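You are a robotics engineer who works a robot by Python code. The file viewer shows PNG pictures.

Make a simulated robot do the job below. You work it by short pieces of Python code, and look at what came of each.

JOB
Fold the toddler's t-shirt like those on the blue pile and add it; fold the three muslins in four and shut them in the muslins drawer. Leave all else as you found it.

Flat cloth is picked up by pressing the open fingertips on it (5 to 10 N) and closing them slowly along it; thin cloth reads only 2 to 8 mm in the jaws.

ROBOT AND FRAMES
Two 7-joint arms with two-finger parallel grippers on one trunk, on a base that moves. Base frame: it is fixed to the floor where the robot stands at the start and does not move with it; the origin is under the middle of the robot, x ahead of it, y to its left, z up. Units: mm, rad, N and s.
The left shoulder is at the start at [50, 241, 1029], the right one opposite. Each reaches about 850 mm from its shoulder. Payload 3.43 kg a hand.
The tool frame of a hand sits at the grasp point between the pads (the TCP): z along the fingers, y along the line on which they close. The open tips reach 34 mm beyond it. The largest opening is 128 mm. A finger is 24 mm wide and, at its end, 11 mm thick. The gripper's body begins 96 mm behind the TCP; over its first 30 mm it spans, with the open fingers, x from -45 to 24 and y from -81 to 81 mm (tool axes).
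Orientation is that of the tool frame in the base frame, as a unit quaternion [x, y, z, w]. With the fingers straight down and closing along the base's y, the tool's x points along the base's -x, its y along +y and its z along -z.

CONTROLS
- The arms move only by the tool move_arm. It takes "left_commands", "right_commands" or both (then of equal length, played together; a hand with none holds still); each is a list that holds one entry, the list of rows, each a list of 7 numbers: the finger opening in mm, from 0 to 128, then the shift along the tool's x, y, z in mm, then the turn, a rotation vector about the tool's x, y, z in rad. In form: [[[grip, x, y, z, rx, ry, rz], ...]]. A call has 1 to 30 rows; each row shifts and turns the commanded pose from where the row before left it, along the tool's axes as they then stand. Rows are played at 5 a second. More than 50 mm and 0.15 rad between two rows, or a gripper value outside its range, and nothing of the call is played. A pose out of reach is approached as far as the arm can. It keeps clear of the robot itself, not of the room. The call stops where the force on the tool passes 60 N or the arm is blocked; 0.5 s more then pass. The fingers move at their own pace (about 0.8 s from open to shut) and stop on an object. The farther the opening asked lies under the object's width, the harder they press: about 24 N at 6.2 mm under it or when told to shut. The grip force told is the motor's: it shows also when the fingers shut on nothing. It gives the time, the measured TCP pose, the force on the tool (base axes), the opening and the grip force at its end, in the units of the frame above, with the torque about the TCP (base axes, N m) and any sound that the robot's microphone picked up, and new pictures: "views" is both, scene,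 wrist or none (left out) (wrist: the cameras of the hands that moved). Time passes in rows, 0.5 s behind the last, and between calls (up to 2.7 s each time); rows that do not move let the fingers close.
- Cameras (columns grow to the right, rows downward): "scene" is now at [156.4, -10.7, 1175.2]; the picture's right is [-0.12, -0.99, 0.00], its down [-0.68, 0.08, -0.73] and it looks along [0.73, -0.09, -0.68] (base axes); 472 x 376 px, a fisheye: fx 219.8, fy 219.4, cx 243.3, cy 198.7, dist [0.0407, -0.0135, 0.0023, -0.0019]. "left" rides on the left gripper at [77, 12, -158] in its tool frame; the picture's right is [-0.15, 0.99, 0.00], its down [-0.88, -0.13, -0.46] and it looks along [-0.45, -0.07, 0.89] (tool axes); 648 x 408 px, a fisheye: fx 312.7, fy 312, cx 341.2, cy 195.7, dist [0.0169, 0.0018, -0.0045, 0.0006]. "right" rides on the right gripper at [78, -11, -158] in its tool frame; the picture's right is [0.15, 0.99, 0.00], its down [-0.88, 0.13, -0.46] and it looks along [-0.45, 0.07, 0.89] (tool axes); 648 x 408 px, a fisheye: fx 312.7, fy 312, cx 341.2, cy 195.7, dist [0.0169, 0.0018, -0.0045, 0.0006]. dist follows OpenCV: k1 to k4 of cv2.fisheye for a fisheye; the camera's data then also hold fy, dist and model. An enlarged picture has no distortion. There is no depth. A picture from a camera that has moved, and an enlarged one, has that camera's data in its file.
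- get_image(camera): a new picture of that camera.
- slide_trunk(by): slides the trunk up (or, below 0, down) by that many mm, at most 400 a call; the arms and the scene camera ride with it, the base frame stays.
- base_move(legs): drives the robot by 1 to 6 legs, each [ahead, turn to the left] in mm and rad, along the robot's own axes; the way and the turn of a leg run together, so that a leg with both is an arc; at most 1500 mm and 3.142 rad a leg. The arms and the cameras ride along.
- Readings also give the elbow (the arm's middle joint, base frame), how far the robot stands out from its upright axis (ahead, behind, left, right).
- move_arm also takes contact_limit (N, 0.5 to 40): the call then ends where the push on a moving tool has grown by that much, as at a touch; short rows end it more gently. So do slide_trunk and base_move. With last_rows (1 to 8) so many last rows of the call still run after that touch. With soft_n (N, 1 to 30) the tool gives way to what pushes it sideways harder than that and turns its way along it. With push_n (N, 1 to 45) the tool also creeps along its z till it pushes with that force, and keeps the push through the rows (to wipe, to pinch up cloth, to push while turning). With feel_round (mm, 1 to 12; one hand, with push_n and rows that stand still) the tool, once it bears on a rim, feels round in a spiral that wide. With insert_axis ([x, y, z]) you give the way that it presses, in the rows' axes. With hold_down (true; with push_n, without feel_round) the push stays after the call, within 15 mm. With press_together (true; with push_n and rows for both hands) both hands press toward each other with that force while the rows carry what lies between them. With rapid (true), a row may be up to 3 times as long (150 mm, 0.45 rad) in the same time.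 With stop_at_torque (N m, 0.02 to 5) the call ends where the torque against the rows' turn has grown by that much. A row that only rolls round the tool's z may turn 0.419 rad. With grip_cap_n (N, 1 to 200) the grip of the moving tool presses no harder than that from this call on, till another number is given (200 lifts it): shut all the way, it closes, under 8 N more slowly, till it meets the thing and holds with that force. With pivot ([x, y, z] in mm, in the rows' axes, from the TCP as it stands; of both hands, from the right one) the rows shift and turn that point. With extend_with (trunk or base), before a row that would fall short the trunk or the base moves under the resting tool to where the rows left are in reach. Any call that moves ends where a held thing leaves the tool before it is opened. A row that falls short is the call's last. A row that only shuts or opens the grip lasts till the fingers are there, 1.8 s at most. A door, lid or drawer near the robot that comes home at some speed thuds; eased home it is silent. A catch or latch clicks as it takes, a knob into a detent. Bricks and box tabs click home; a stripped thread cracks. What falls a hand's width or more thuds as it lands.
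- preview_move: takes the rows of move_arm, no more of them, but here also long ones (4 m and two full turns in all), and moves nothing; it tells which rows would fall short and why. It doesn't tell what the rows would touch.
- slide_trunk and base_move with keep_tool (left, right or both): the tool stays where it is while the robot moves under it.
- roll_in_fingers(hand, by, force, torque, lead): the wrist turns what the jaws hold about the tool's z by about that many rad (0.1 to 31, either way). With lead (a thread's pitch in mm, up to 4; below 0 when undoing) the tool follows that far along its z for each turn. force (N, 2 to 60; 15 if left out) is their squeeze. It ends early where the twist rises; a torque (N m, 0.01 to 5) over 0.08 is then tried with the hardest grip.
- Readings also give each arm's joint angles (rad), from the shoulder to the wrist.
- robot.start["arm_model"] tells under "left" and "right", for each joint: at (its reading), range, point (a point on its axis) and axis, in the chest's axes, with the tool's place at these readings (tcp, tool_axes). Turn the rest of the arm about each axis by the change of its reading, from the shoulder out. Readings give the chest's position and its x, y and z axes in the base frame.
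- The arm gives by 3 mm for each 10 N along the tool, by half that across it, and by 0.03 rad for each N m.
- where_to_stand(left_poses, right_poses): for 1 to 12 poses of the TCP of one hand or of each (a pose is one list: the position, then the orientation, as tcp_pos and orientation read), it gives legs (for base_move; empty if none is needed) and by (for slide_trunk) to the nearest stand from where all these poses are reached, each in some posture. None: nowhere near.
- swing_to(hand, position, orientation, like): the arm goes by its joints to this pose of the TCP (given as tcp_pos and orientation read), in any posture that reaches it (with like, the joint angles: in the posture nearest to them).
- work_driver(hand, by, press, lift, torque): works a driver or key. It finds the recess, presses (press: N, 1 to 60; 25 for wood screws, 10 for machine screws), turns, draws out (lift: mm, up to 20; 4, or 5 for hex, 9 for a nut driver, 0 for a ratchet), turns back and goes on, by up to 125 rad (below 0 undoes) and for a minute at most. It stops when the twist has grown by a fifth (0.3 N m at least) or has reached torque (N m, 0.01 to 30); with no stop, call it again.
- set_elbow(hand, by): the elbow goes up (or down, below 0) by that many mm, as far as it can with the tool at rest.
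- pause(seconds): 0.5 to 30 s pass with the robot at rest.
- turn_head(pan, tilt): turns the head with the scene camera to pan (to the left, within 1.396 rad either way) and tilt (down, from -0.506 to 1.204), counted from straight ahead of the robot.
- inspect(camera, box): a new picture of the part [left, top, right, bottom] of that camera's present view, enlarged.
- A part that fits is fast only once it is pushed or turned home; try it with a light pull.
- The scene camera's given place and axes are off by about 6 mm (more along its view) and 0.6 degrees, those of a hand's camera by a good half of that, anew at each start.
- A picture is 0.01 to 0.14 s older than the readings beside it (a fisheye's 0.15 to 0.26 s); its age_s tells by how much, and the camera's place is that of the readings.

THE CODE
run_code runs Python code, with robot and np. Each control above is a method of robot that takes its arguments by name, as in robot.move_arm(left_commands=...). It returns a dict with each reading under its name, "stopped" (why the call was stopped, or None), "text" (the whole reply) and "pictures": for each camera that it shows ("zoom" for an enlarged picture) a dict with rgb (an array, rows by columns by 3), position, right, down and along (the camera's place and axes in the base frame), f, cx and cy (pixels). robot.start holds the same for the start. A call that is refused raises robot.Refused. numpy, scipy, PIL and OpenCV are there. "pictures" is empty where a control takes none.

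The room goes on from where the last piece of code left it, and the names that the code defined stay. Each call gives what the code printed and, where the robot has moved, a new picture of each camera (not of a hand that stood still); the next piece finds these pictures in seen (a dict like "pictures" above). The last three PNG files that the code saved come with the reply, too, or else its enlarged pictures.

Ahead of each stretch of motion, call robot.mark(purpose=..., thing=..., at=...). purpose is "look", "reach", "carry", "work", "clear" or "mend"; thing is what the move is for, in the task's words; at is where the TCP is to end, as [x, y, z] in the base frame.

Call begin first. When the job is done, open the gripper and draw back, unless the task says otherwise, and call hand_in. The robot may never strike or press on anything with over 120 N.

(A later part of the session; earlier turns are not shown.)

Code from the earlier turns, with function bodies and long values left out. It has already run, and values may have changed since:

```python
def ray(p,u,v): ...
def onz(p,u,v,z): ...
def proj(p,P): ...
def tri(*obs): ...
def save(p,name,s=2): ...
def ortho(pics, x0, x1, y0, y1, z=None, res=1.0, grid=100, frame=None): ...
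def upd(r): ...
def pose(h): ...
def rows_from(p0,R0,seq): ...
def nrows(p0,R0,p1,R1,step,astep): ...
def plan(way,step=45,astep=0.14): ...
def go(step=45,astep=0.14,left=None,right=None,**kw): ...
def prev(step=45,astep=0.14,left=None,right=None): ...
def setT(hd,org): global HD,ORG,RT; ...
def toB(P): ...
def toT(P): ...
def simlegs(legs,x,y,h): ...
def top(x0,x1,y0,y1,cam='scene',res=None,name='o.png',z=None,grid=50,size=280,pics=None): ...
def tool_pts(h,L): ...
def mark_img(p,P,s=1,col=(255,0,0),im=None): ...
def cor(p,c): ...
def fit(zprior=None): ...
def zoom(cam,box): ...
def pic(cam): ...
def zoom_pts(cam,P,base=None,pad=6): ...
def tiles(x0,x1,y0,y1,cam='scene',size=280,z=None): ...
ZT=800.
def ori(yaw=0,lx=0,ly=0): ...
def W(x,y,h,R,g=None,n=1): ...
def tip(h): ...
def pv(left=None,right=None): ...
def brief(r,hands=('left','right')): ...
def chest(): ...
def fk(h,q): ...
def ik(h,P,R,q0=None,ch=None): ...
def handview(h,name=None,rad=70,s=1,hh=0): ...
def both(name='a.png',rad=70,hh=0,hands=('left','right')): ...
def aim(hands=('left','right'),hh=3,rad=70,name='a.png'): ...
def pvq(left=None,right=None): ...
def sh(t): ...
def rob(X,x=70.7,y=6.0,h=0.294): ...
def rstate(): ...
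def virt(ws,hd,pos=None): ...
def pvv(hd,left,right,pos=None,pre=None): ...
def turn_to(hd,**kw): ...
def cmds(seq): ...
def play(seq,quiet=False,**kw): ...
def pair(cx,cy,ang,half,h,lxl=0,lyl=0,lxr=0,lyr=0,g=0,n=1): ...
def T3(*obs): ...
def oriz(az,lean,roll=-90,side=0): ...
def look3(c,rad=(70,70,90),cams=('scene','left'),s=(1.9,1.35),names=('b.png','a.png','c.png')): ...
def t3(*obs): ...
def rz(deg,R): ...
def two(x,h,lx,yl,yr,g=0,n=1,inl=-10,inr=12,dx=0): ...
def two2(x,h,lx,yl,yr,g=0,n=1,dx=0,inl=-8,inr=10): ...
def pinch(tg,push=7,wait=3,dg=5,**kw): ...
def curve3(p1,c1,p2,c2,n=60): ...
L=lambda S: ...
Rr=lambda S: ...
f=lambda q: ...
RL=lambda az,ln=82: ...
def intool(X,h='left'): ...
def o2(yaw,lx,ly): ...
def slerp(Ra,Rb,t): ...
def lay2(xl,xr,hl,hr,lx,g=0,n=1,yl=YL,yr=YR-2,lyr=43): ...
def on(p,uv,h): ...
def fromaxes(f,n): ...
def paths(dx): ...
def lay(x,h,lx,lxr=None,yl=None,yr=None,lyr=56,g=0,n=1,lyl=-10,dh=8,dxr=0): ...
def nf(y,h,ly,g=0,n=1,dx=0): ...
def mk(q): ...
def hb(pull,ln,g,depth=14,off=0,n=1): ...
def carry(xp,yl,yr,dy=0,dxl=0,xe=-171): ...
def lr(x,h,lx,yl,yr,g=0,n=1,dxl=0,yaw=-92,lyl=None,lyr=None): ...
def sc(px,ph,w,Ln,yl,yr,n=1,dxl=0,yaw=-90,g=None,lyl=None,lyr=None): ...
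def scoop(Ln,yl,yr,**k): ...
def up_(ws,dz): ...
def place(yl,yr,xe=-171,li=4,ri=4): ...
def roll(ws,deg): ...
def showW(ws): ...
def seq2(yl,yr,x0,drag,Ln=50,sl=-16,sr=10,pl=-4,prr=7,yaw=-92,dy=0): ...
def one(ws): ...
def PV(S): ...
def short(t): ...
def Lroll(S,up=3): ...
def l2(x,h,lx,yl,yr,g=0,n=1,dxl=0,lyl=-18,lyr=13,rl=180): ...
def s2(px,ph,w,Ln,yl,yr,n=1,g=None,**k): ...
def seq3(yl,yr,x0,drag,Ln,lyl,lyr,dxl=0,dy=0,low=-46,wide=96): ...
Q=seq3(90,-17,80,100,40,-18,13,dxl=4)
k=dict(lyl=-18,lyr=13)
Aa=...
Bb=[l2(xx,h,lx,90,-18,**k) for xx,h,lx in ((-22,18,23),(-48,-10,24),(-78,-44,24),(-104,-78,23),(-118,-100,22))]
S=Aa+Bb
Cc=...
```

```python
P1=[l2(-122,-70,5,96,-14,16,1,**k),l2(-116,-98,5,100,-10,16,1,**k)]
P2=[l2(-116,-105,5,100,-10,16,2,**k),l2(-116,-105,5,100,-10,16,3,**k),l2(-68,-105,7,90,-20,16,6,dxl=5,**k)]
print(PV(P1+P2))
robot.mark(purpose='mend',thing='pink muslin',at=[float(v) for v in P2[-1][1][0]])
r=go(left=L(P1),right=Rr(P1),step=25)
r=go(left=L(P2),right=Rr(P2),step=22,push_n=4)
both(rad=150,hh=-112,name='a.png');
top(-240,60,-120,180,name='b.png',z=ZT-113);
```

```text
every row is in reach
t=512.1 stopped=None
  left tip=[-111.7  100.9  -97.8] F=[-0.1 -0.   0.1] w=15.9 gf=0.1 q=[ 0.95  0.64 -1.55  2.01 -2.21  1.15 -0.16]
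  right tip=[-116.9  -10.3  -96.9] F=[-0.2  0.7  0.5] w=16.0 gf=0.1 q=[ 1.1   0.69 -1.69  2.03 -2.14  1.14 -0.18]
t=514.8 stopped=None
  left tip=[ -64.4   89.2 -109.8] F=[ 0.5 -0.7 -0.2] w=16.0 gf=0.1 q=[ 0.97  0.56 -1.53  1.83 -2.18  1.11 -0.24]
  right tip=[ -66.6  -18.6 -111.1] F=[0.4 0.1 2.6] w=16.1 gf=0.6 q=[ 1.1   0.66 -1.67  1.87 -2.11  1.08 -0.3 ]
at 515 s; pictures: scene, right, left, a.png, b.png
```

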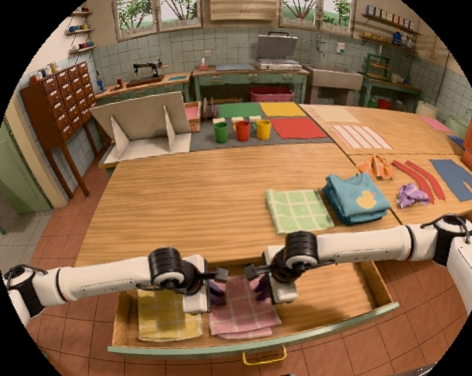

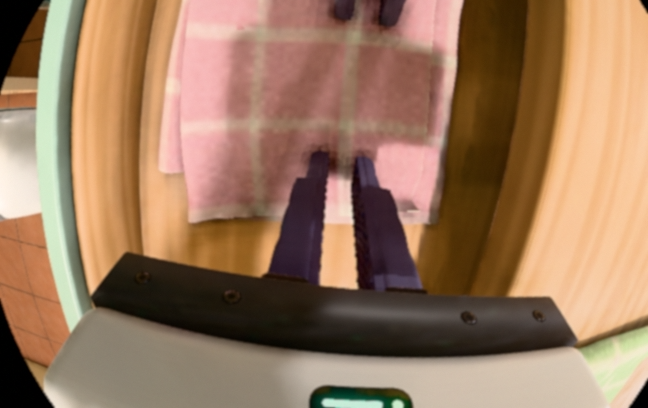

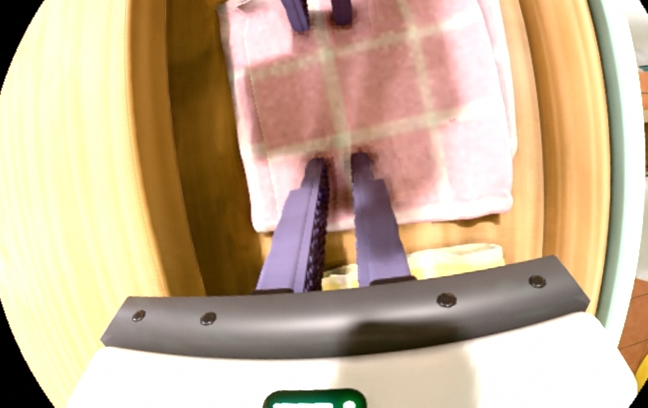

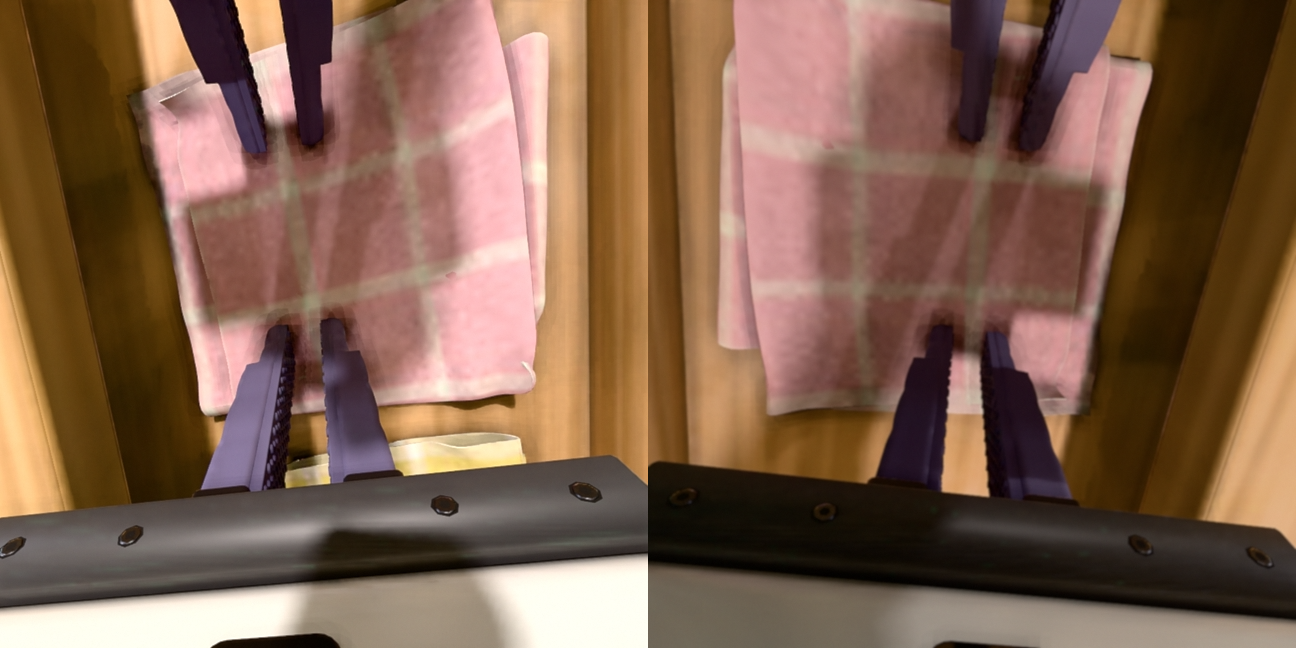

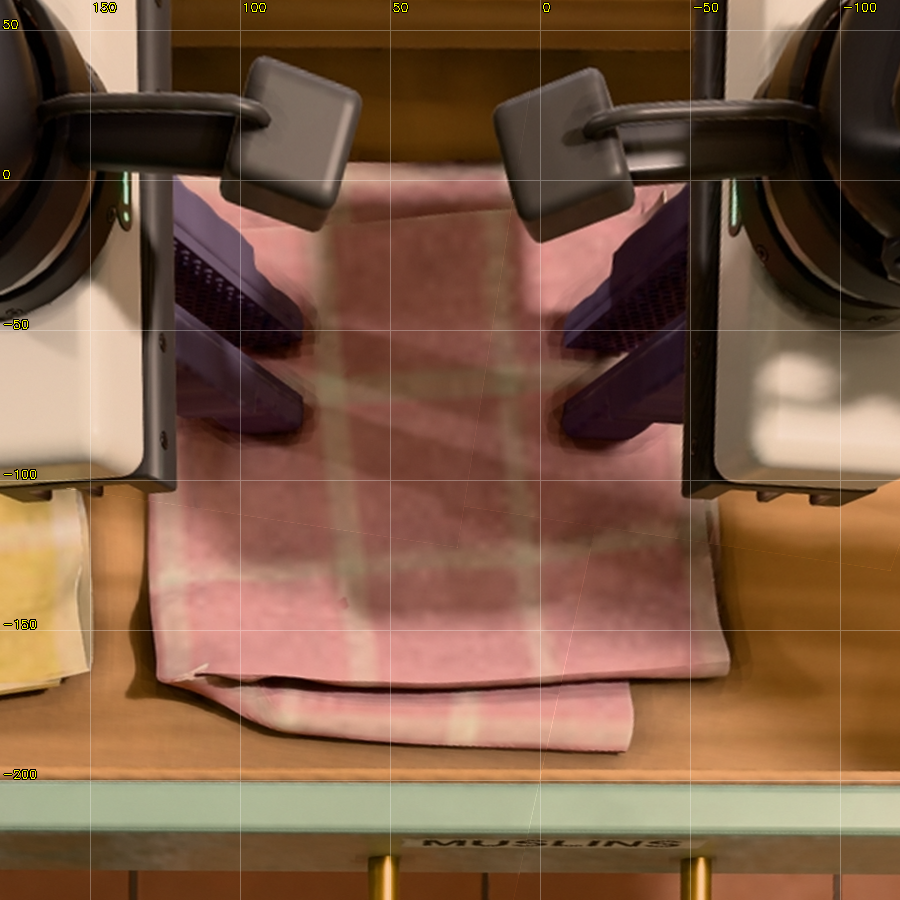

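```python
z1=look3((-165,105,-108),rad=(35,40,15),cams=('scene','left'),names=('a.png','b.png'))
z2=look3((-100,-40,-108),rad=(110,40,12),cams=('right',),names=('c.png',))
```

```text
at 515 s; pictures: a.png, b.png, c.png
```

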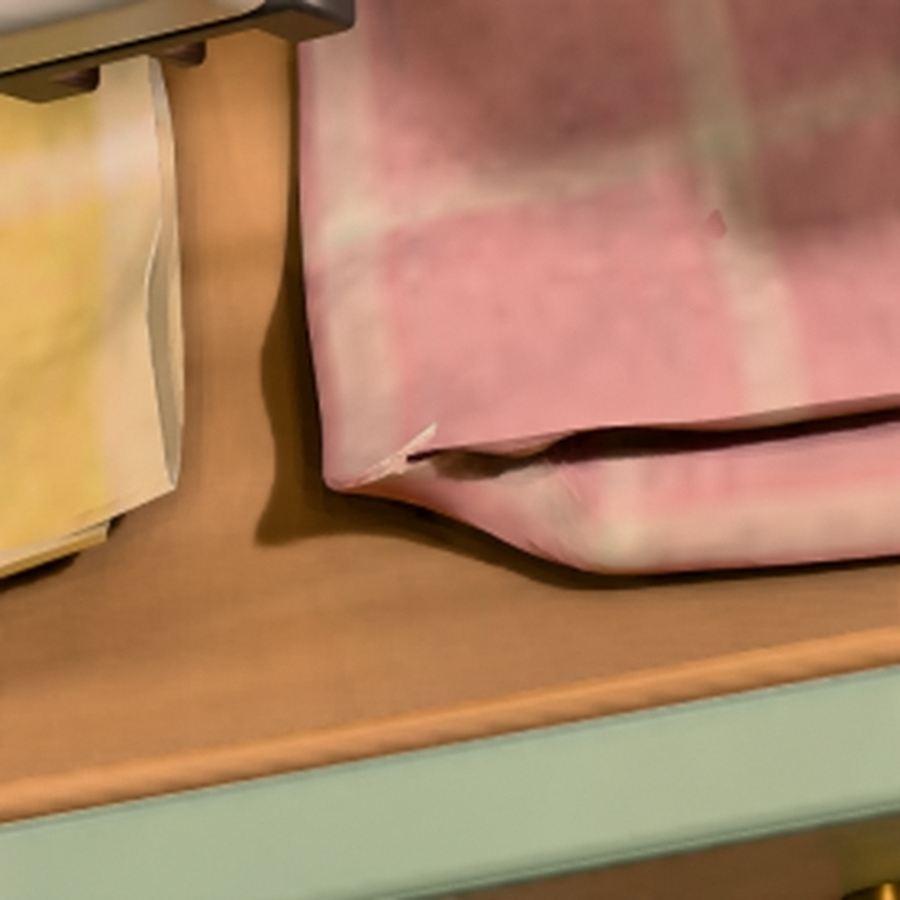

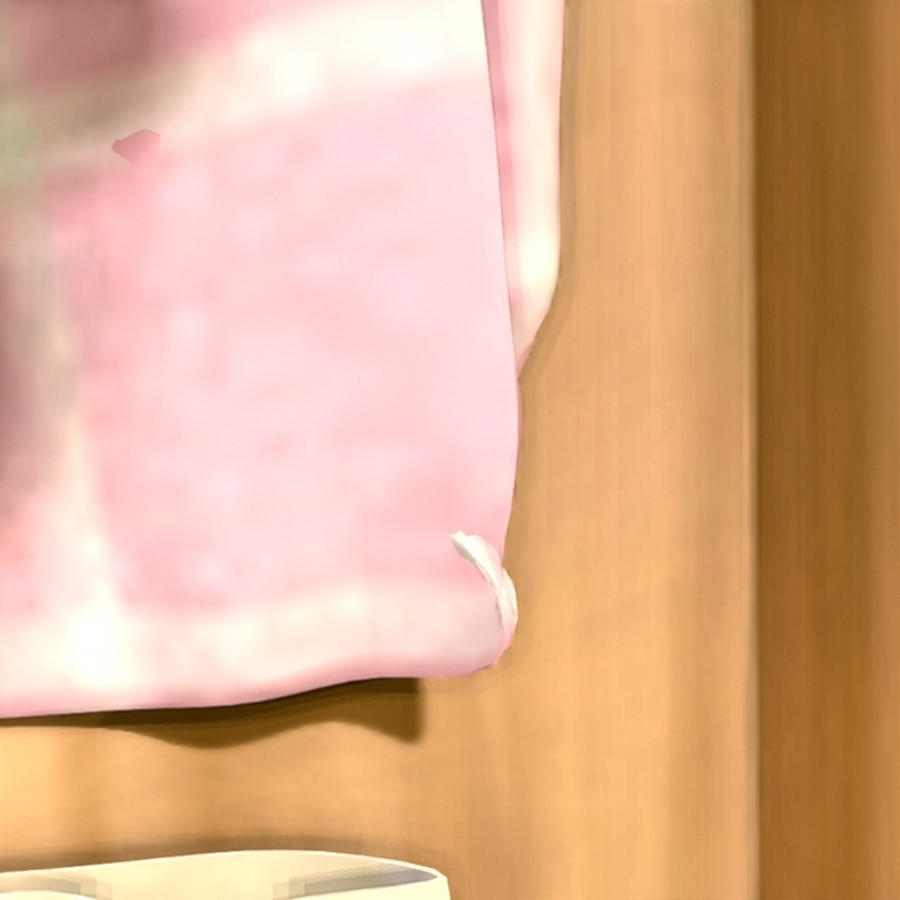

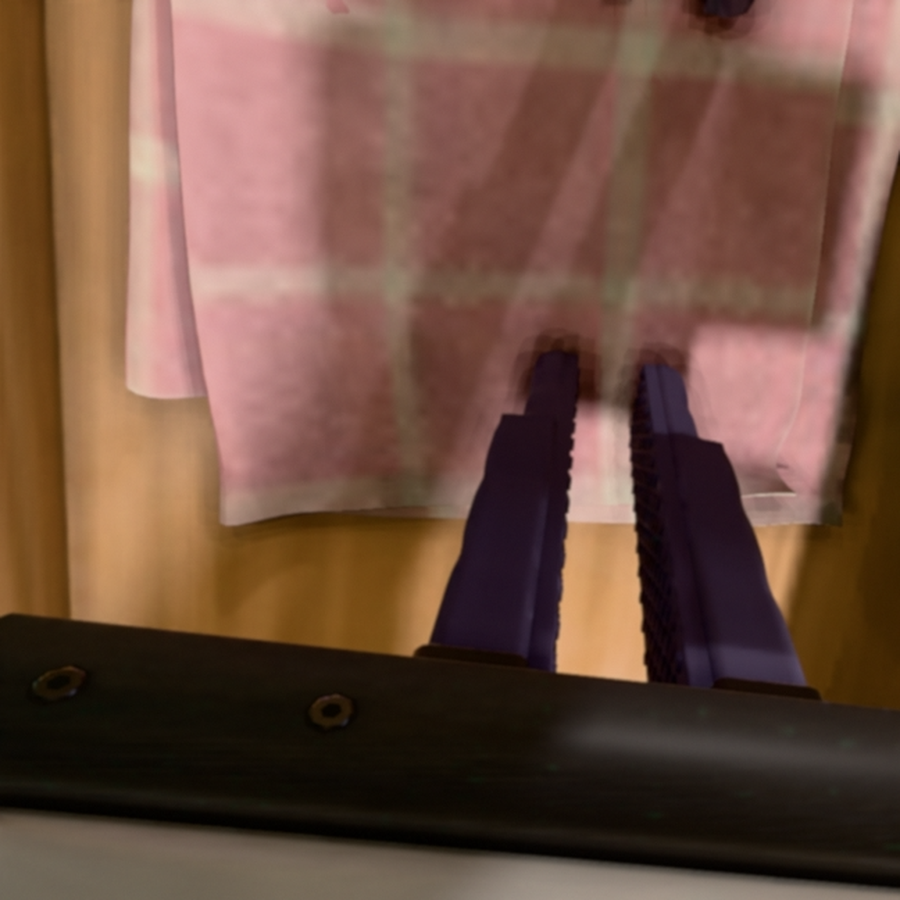

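```python
def pr2(a,b,g=(16,0),n=1):
    return l2(a[0],a[2],a[3],a[1],0,g[0],n,**k)[0], l2(b[0],b[2],b[3],0,b[1],g[1],n,**k)[1]
P1=[pr2((-70,92,-78,6),(-74,-17,-78,5),(16,10)),pr2((-130,108,-68,1),(-165,-8,-62,-7),(16,2),2),pr2((-140,111,-88,0),(-183,-5,-92,-8),(16,2),2)]
P2=[pr2((-140,111,-103,0),(-183,-5,-107,-8),(16,2),2),pr2((-140,111,-103,0),(-183,-5,-107,-8),(16,2),3),pr2((-140,111,-103,0),(-177,-28,-107,-8),(16,2),5)]
print(PV(P1+P2))
robot.mark(purpose='mend',thing='pink muslin',at=[float(v) for v in P2[-1][1][0]])
r=go(left=L(P1),right=Rr(P1),step=25)
aim(hh=-110,rad=70)
```

```text
every row is in reach
t=516.9 stopped=None
  left tip=[-139.8  112.   -85.6] F=[-0.1  0.1 -0.2] w=15.9 gf=0.1 q=[ 0.95  0.69 -1.52  2.07 -2.11  1.19 -0.16]
  right tip=[-182.    -7.2  -90.6] F=[ 0.6  0.1 -0.8] w=0.1 gf=18.6 q=[ 1.09  0.69 -1.68  2.07 -1.94  1.2  -0.18]
at 517 s; pictures: scene, right, left, a.png
```

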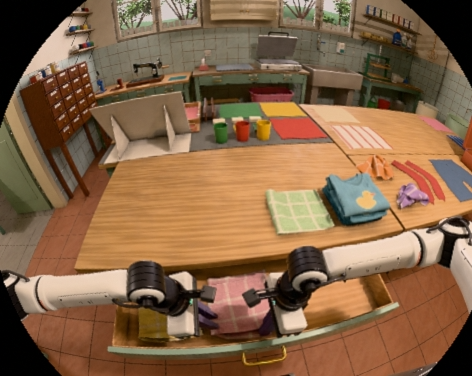

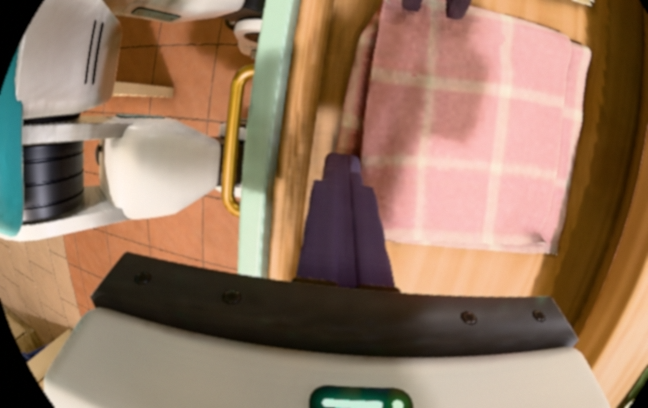

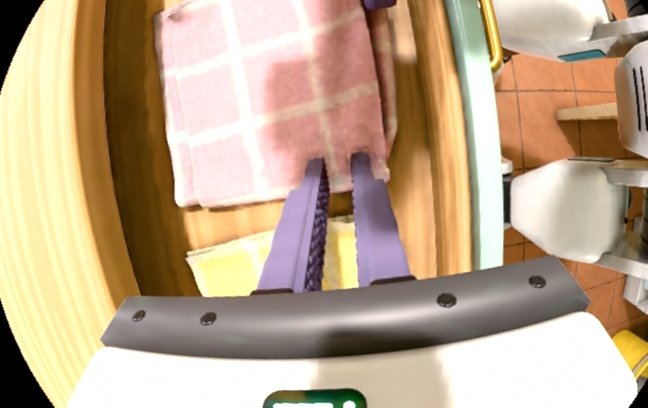

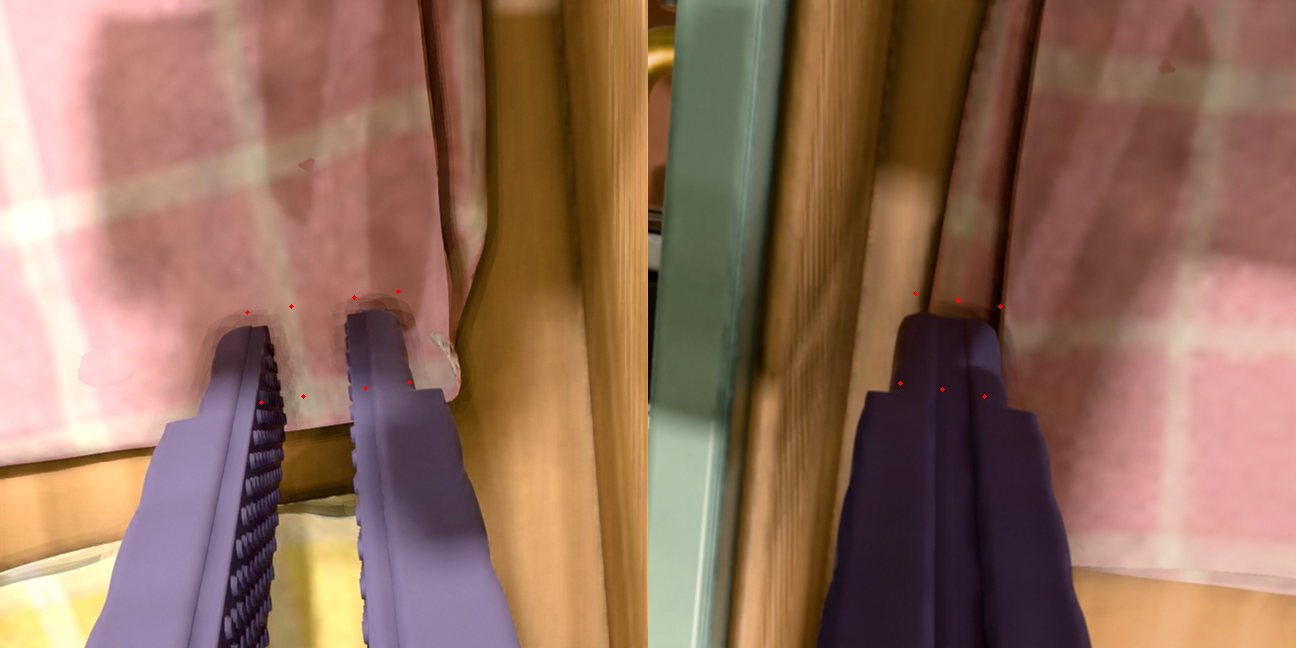

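```python
P2=[pr2((-140,111,-103,0),(-185,-5,-107,-8),(16,2),2),pr2((-140,111,-103,0),(-185,-5,-107,-8),(16,2),3),pr2((-140,111,-103,0),(-180,-28,-107,-8),(16,2),5)]
r=go(left=L(P2),right=Rr(P2),step=22,push_n=4)
both(rad=120,hh=-112,name='a.png');
top(-240,60,-120,180,name='b.png',z=ZT-113);
```

```text
t=519.3 stopped=None
  left tip=[-139.4  107.3 -111.8] F=[0.5 0.1 4.3] w=15.9 gf=0.0 q=[ 0.9   0.66 -1.54  2.   -2.15  1.13 -0.19]
  right tip=[-180.4  -23.3 -113.4] F=[0.2 2.6 7.1] w=0.1 gf=18.9 q=[ 1.05  0.72 -1.7   2.02 -1.94  1.15 -0.26]
at 519 s; pictures: scene, right, left, a.png, b.png
```

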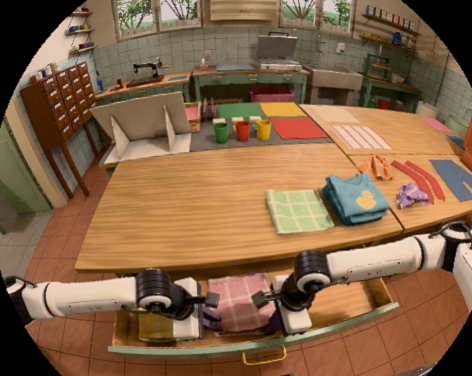

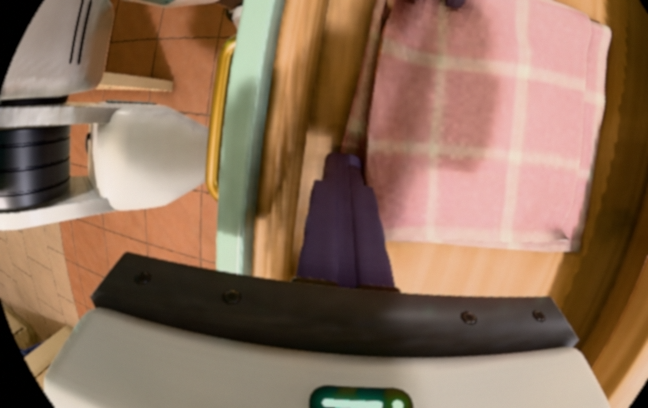

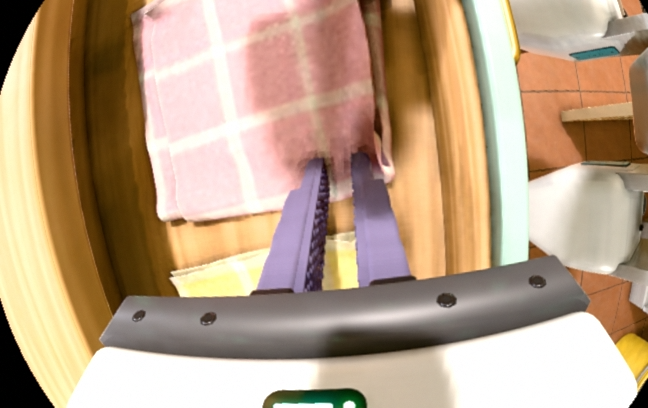

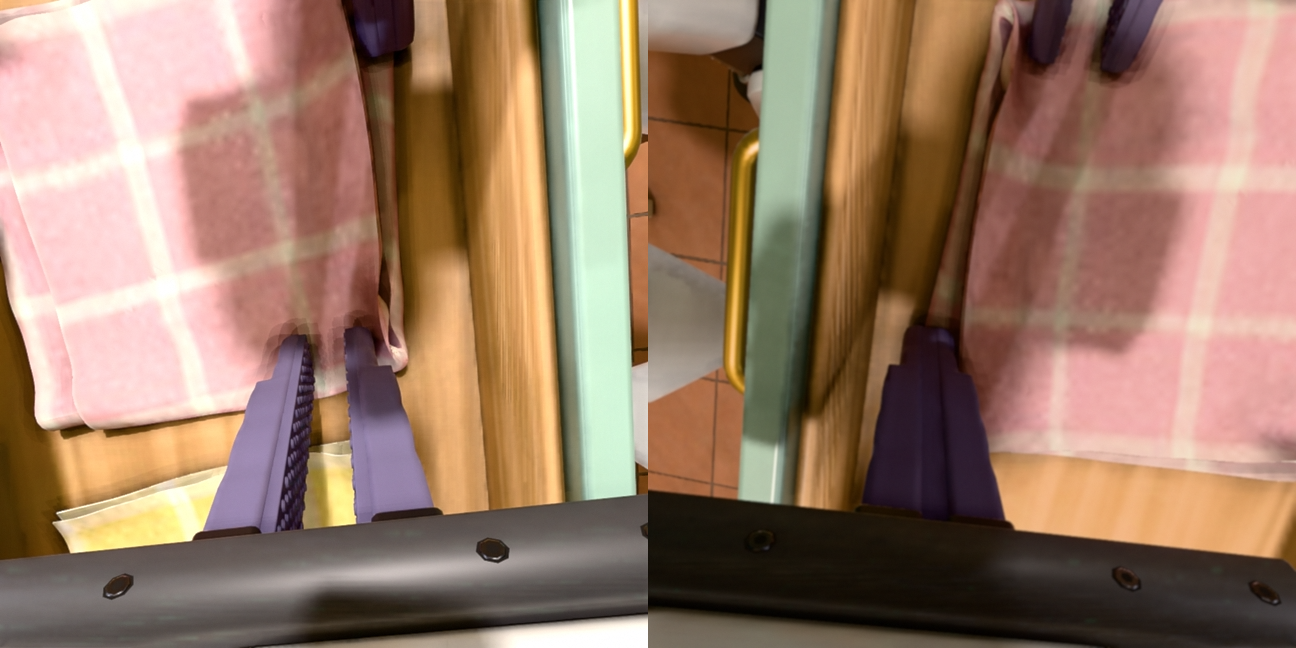

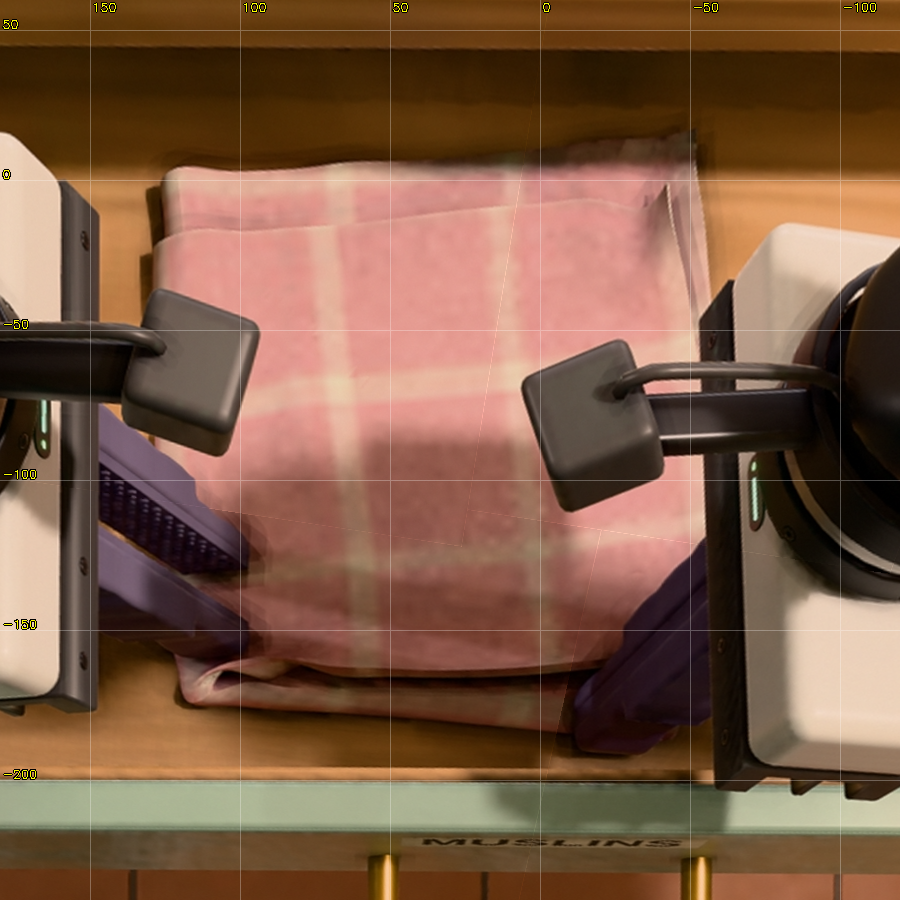

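```python
kg=dict(lyl=-26,lyr=6)
yl,yr=-123,-236
G=seq3(yl,yr,74,92,49,-26,6,dxl=0,low=-38,wide=76)
G['Aa']=[l2(-10,60,42,yl,yr,**kg),l2(-8,118,32,yl,yr,**kg),l2(-35,152,23,yl,yr,**kg),l2(-33,122,22,yl,yr,**kg),l2(-23,58,22,yl,yr,**kg)]
G['Bb']=[l2(xx,h,lx,yl,yr,**kg) for xx,h,lx in ((-22,24,23),(-48,-6,24),(-80,-42,24),(-108,-77,23),(-123,-99,22))]
G['Cc']=[l2(-125,-95,22,yl,yr,44,3,**kg),l2(-136,-66,17,yl,yr,44,2,**kg),l2(-142,-25,10,yl,yr,44,2,**kg)]
Up=[pr2((-140,109,-84,0),(-176,-24,-80,-7),(16,2)),(l2(-110,-10,2,60,0,28,1,lyl=-20)[0],l2(-130,-10,-2,0,-80,24,1,lyr=10)[1]),l2(-35,48,0,-20,-160,52,1,lyl=-24,lyr=7),l2(45,58,0,-100,-222,52,1,**kg)]
G['Ap']=[l2(74,40,-1,yl,yr,52,1,**kg),l2(74,26,-2,yl,yr,52,1,**kg)]
S=Up+G['Ap']+G['Pr'][1:]+G['Sc']+G['Cl'][:2]+G['Aa']+G['Bb']+G['Cc']
print(len(S),PV(S))
```

```text
27 every row is in reach
at 519 s; pictures: scene
```

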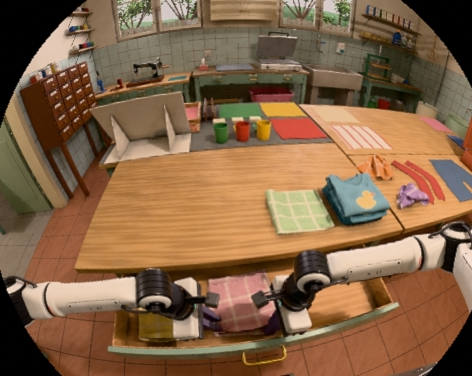

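```python
S=Up+G['Ap']
robot.mark(purpose='reach',thing='green muslin',at=[float(v) for v in S[-1][1][0]])
r=go(left=L(S),right=Rr(S),step=36)
aim(hh=4,rad=80)
top(-230,60,-120,380,name='b.png',z=ZT-113);
```

```text
t=522.8 stopped=None
  left tip=[  74.2 -123.1   26.4] F=[ 0.8 -0.6  0. ] w=52.0 gf=0.1 q=[ 1.31 -0.26 -1.26  0.59 -1.7   1.26 -0.77]
  right tip=[  70.3 -241.6   25. ] F=[-0.5  0.7  0.1] w=52.3 gf=0.1 q=[ 1.41  0.77 -1.48  1.24 -1.56  1.51 -1.13]
at 523 s; pictures: scene, right, left, a.png, b.png
```

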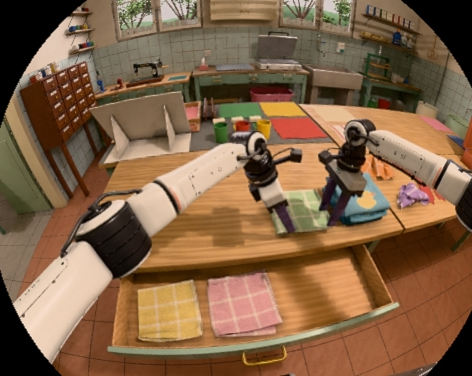

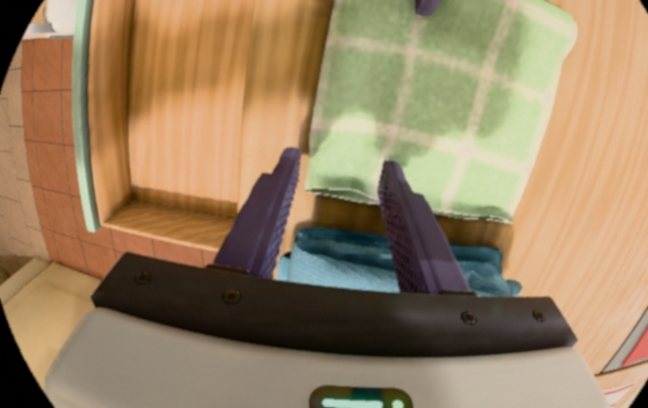

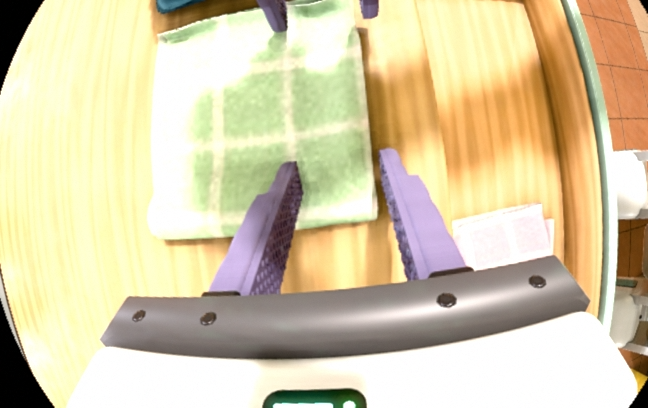

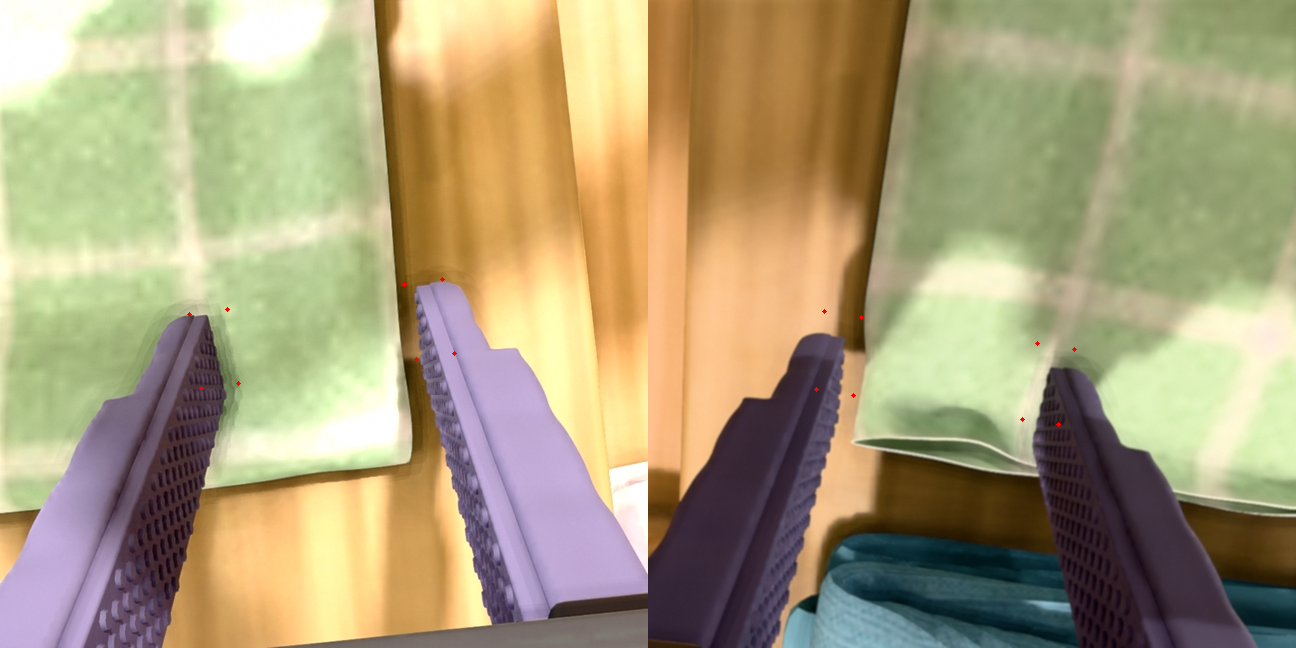

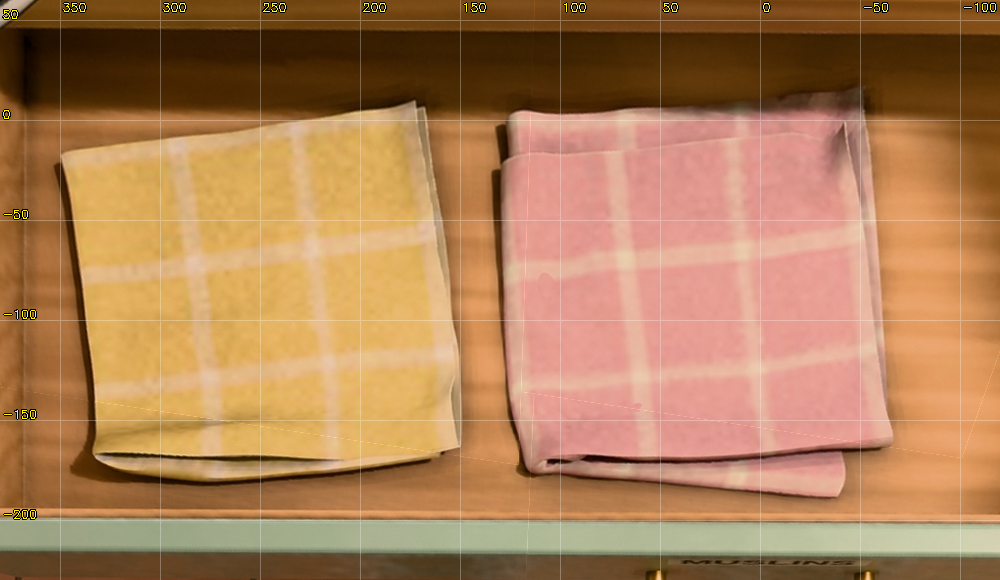

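```python
S=[l2(70,12,-2,yl,yr,52,2,dxl=4,**kg),l2(70,12,-2,yl,yr,52,3,dxl=4,**kg),l2(-19,12,-2,yl,yr,52,8,dxl=0,**kg)]
robot.mark(purpose='carry',thing='green muslin',at=[float(v) for v in S[-1][1][0]])
r=go(left=L(S),right=Rr(S),step=25,push_n=4)
both(rad=110,hh=3,name='a.png');
top(-100,190,-340,-40,name='b.png',z=ZT+3);
```

```text
t=525.8 stopped=None
  left tip=[ -17.7 -124.4    6.4] F=[0.1 0.  4.1] w=52.1 gf=0.6 q=[ 1.19 -0.04 -1.37  1.23 -1.82  1.21 -0.36]
  right tip=[ -19.1 -232.3    4. ] F=[ 1.2 -0.4  3.4] w=52.4 gf=0.7 q=[ 1.33  1.02 -1.49  1.71 -1.62  1.42 -0.92]
at 526 s; pictures: scene, right, left, a.png, b.png
```

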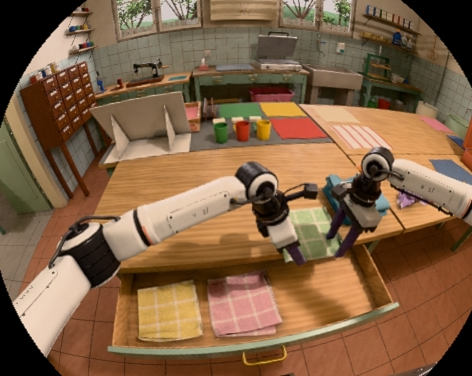

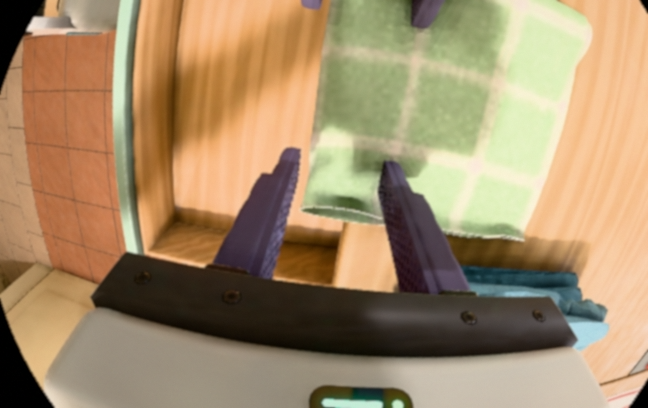

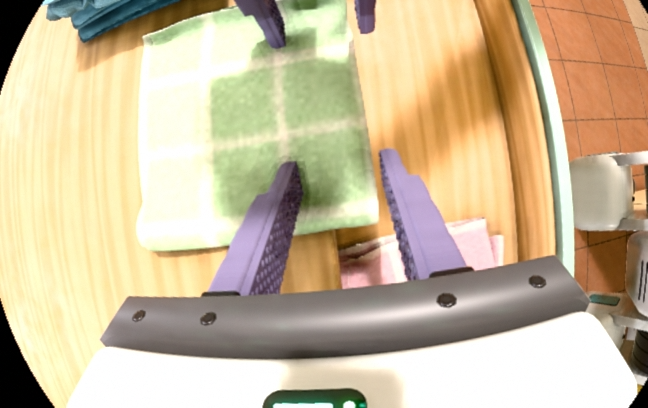

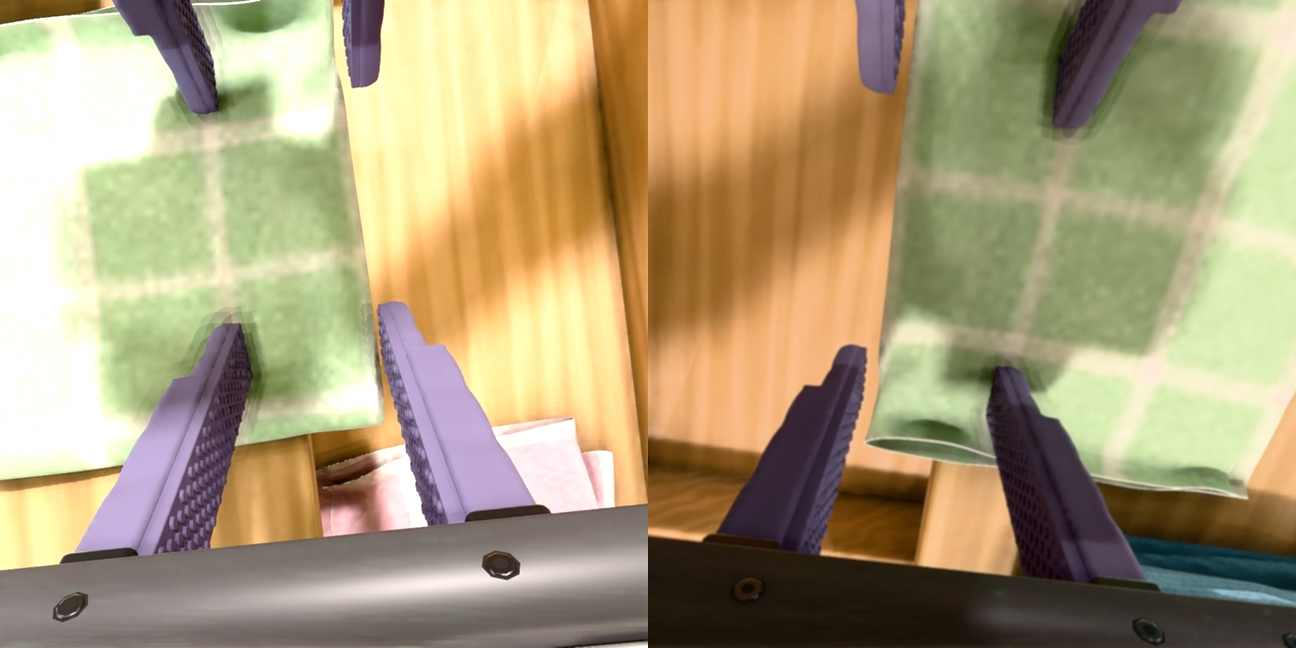

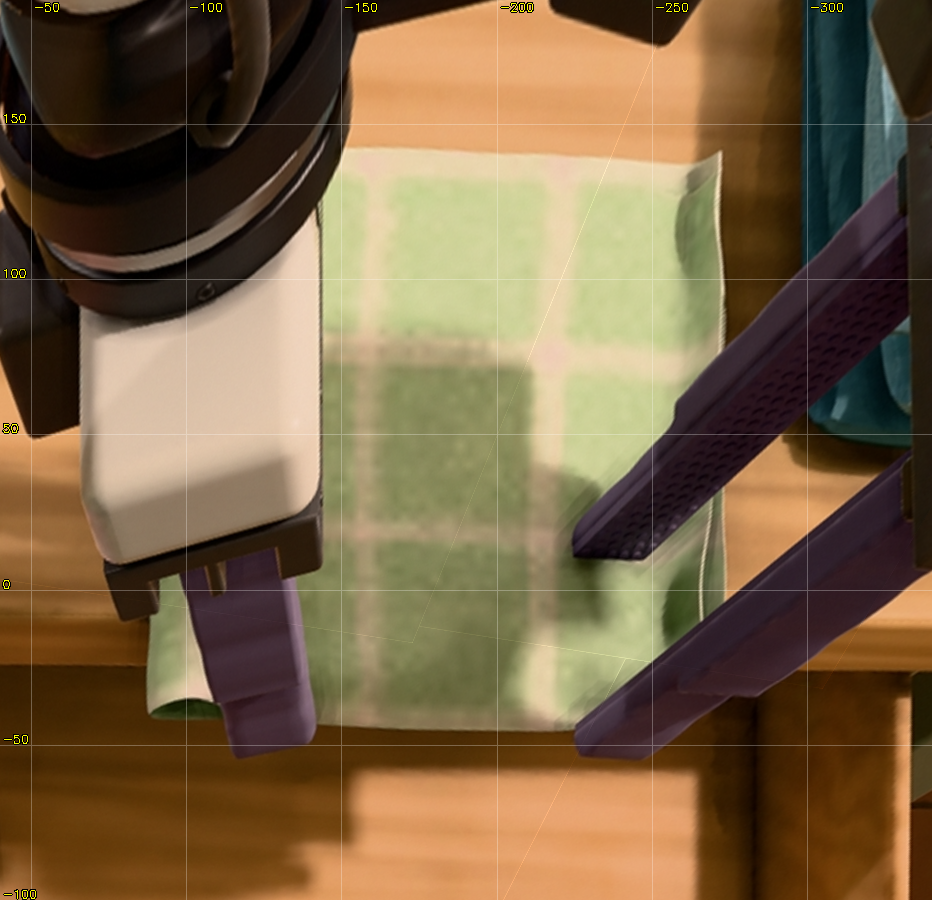

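```python
yl,yr=-125,-235
G2=seq3(yl,yr,72,91,49,-26,6,low=-39,wide=84)
G['Sc']=[l2(-27,34,10,yl,yr,58,1,**kg),s2(-67,6,70,37,yl,yr,**kg),s2(-59,-31,80,49,yl,yr,**kg),s2(-15,-39,84,49,yl,yr,**kg)]
G['Cl']=[s2(-14,-19,52,49,yl,yr,n=3,**kg),s2(-14,-2,24,49,yl,yr,n=3,**kg),s2(-14,2,6,49,yl,yr,g=0,n=2,**kg),s2(-14,2,6,49,yl,yr,g=0,n=2,**kg)]
print(PV(G['Sc']+G['Cl']))
robot.mark(purpose='reach',thing='green muslin',at=[float(v) for v in G['Cl'][-1][1][0]])
S=G['Sc']
r=go(left=L(S),right=Rr(S),step=25)
both(rad=100,hh=0,name='a.png');
look3((-20,-180,0),rad=(70,120,60),cams=('scene',),names=('b.png',));
```

```text
every row is in reach
t=531.8 stopped=None
  left tip=[  12.7 -121.5   -4. ] F=[-0.3 -0.3 -0.7] w=86.9 gf=0.1 q=[ 1.39 -0.08 -2.04  1.65 -2.85  1.09  0.57]
  right tip=[  13.1 -238.9   -4.4] F=[-0.3 -0.8  0. ] w=84.2 gf=0.1 q=[-0.23  0.6   0.04  2.2  -2.66  1.04 -1.3 ]
at 532 s; pictures: scene, right, left, a.png, b.png
```

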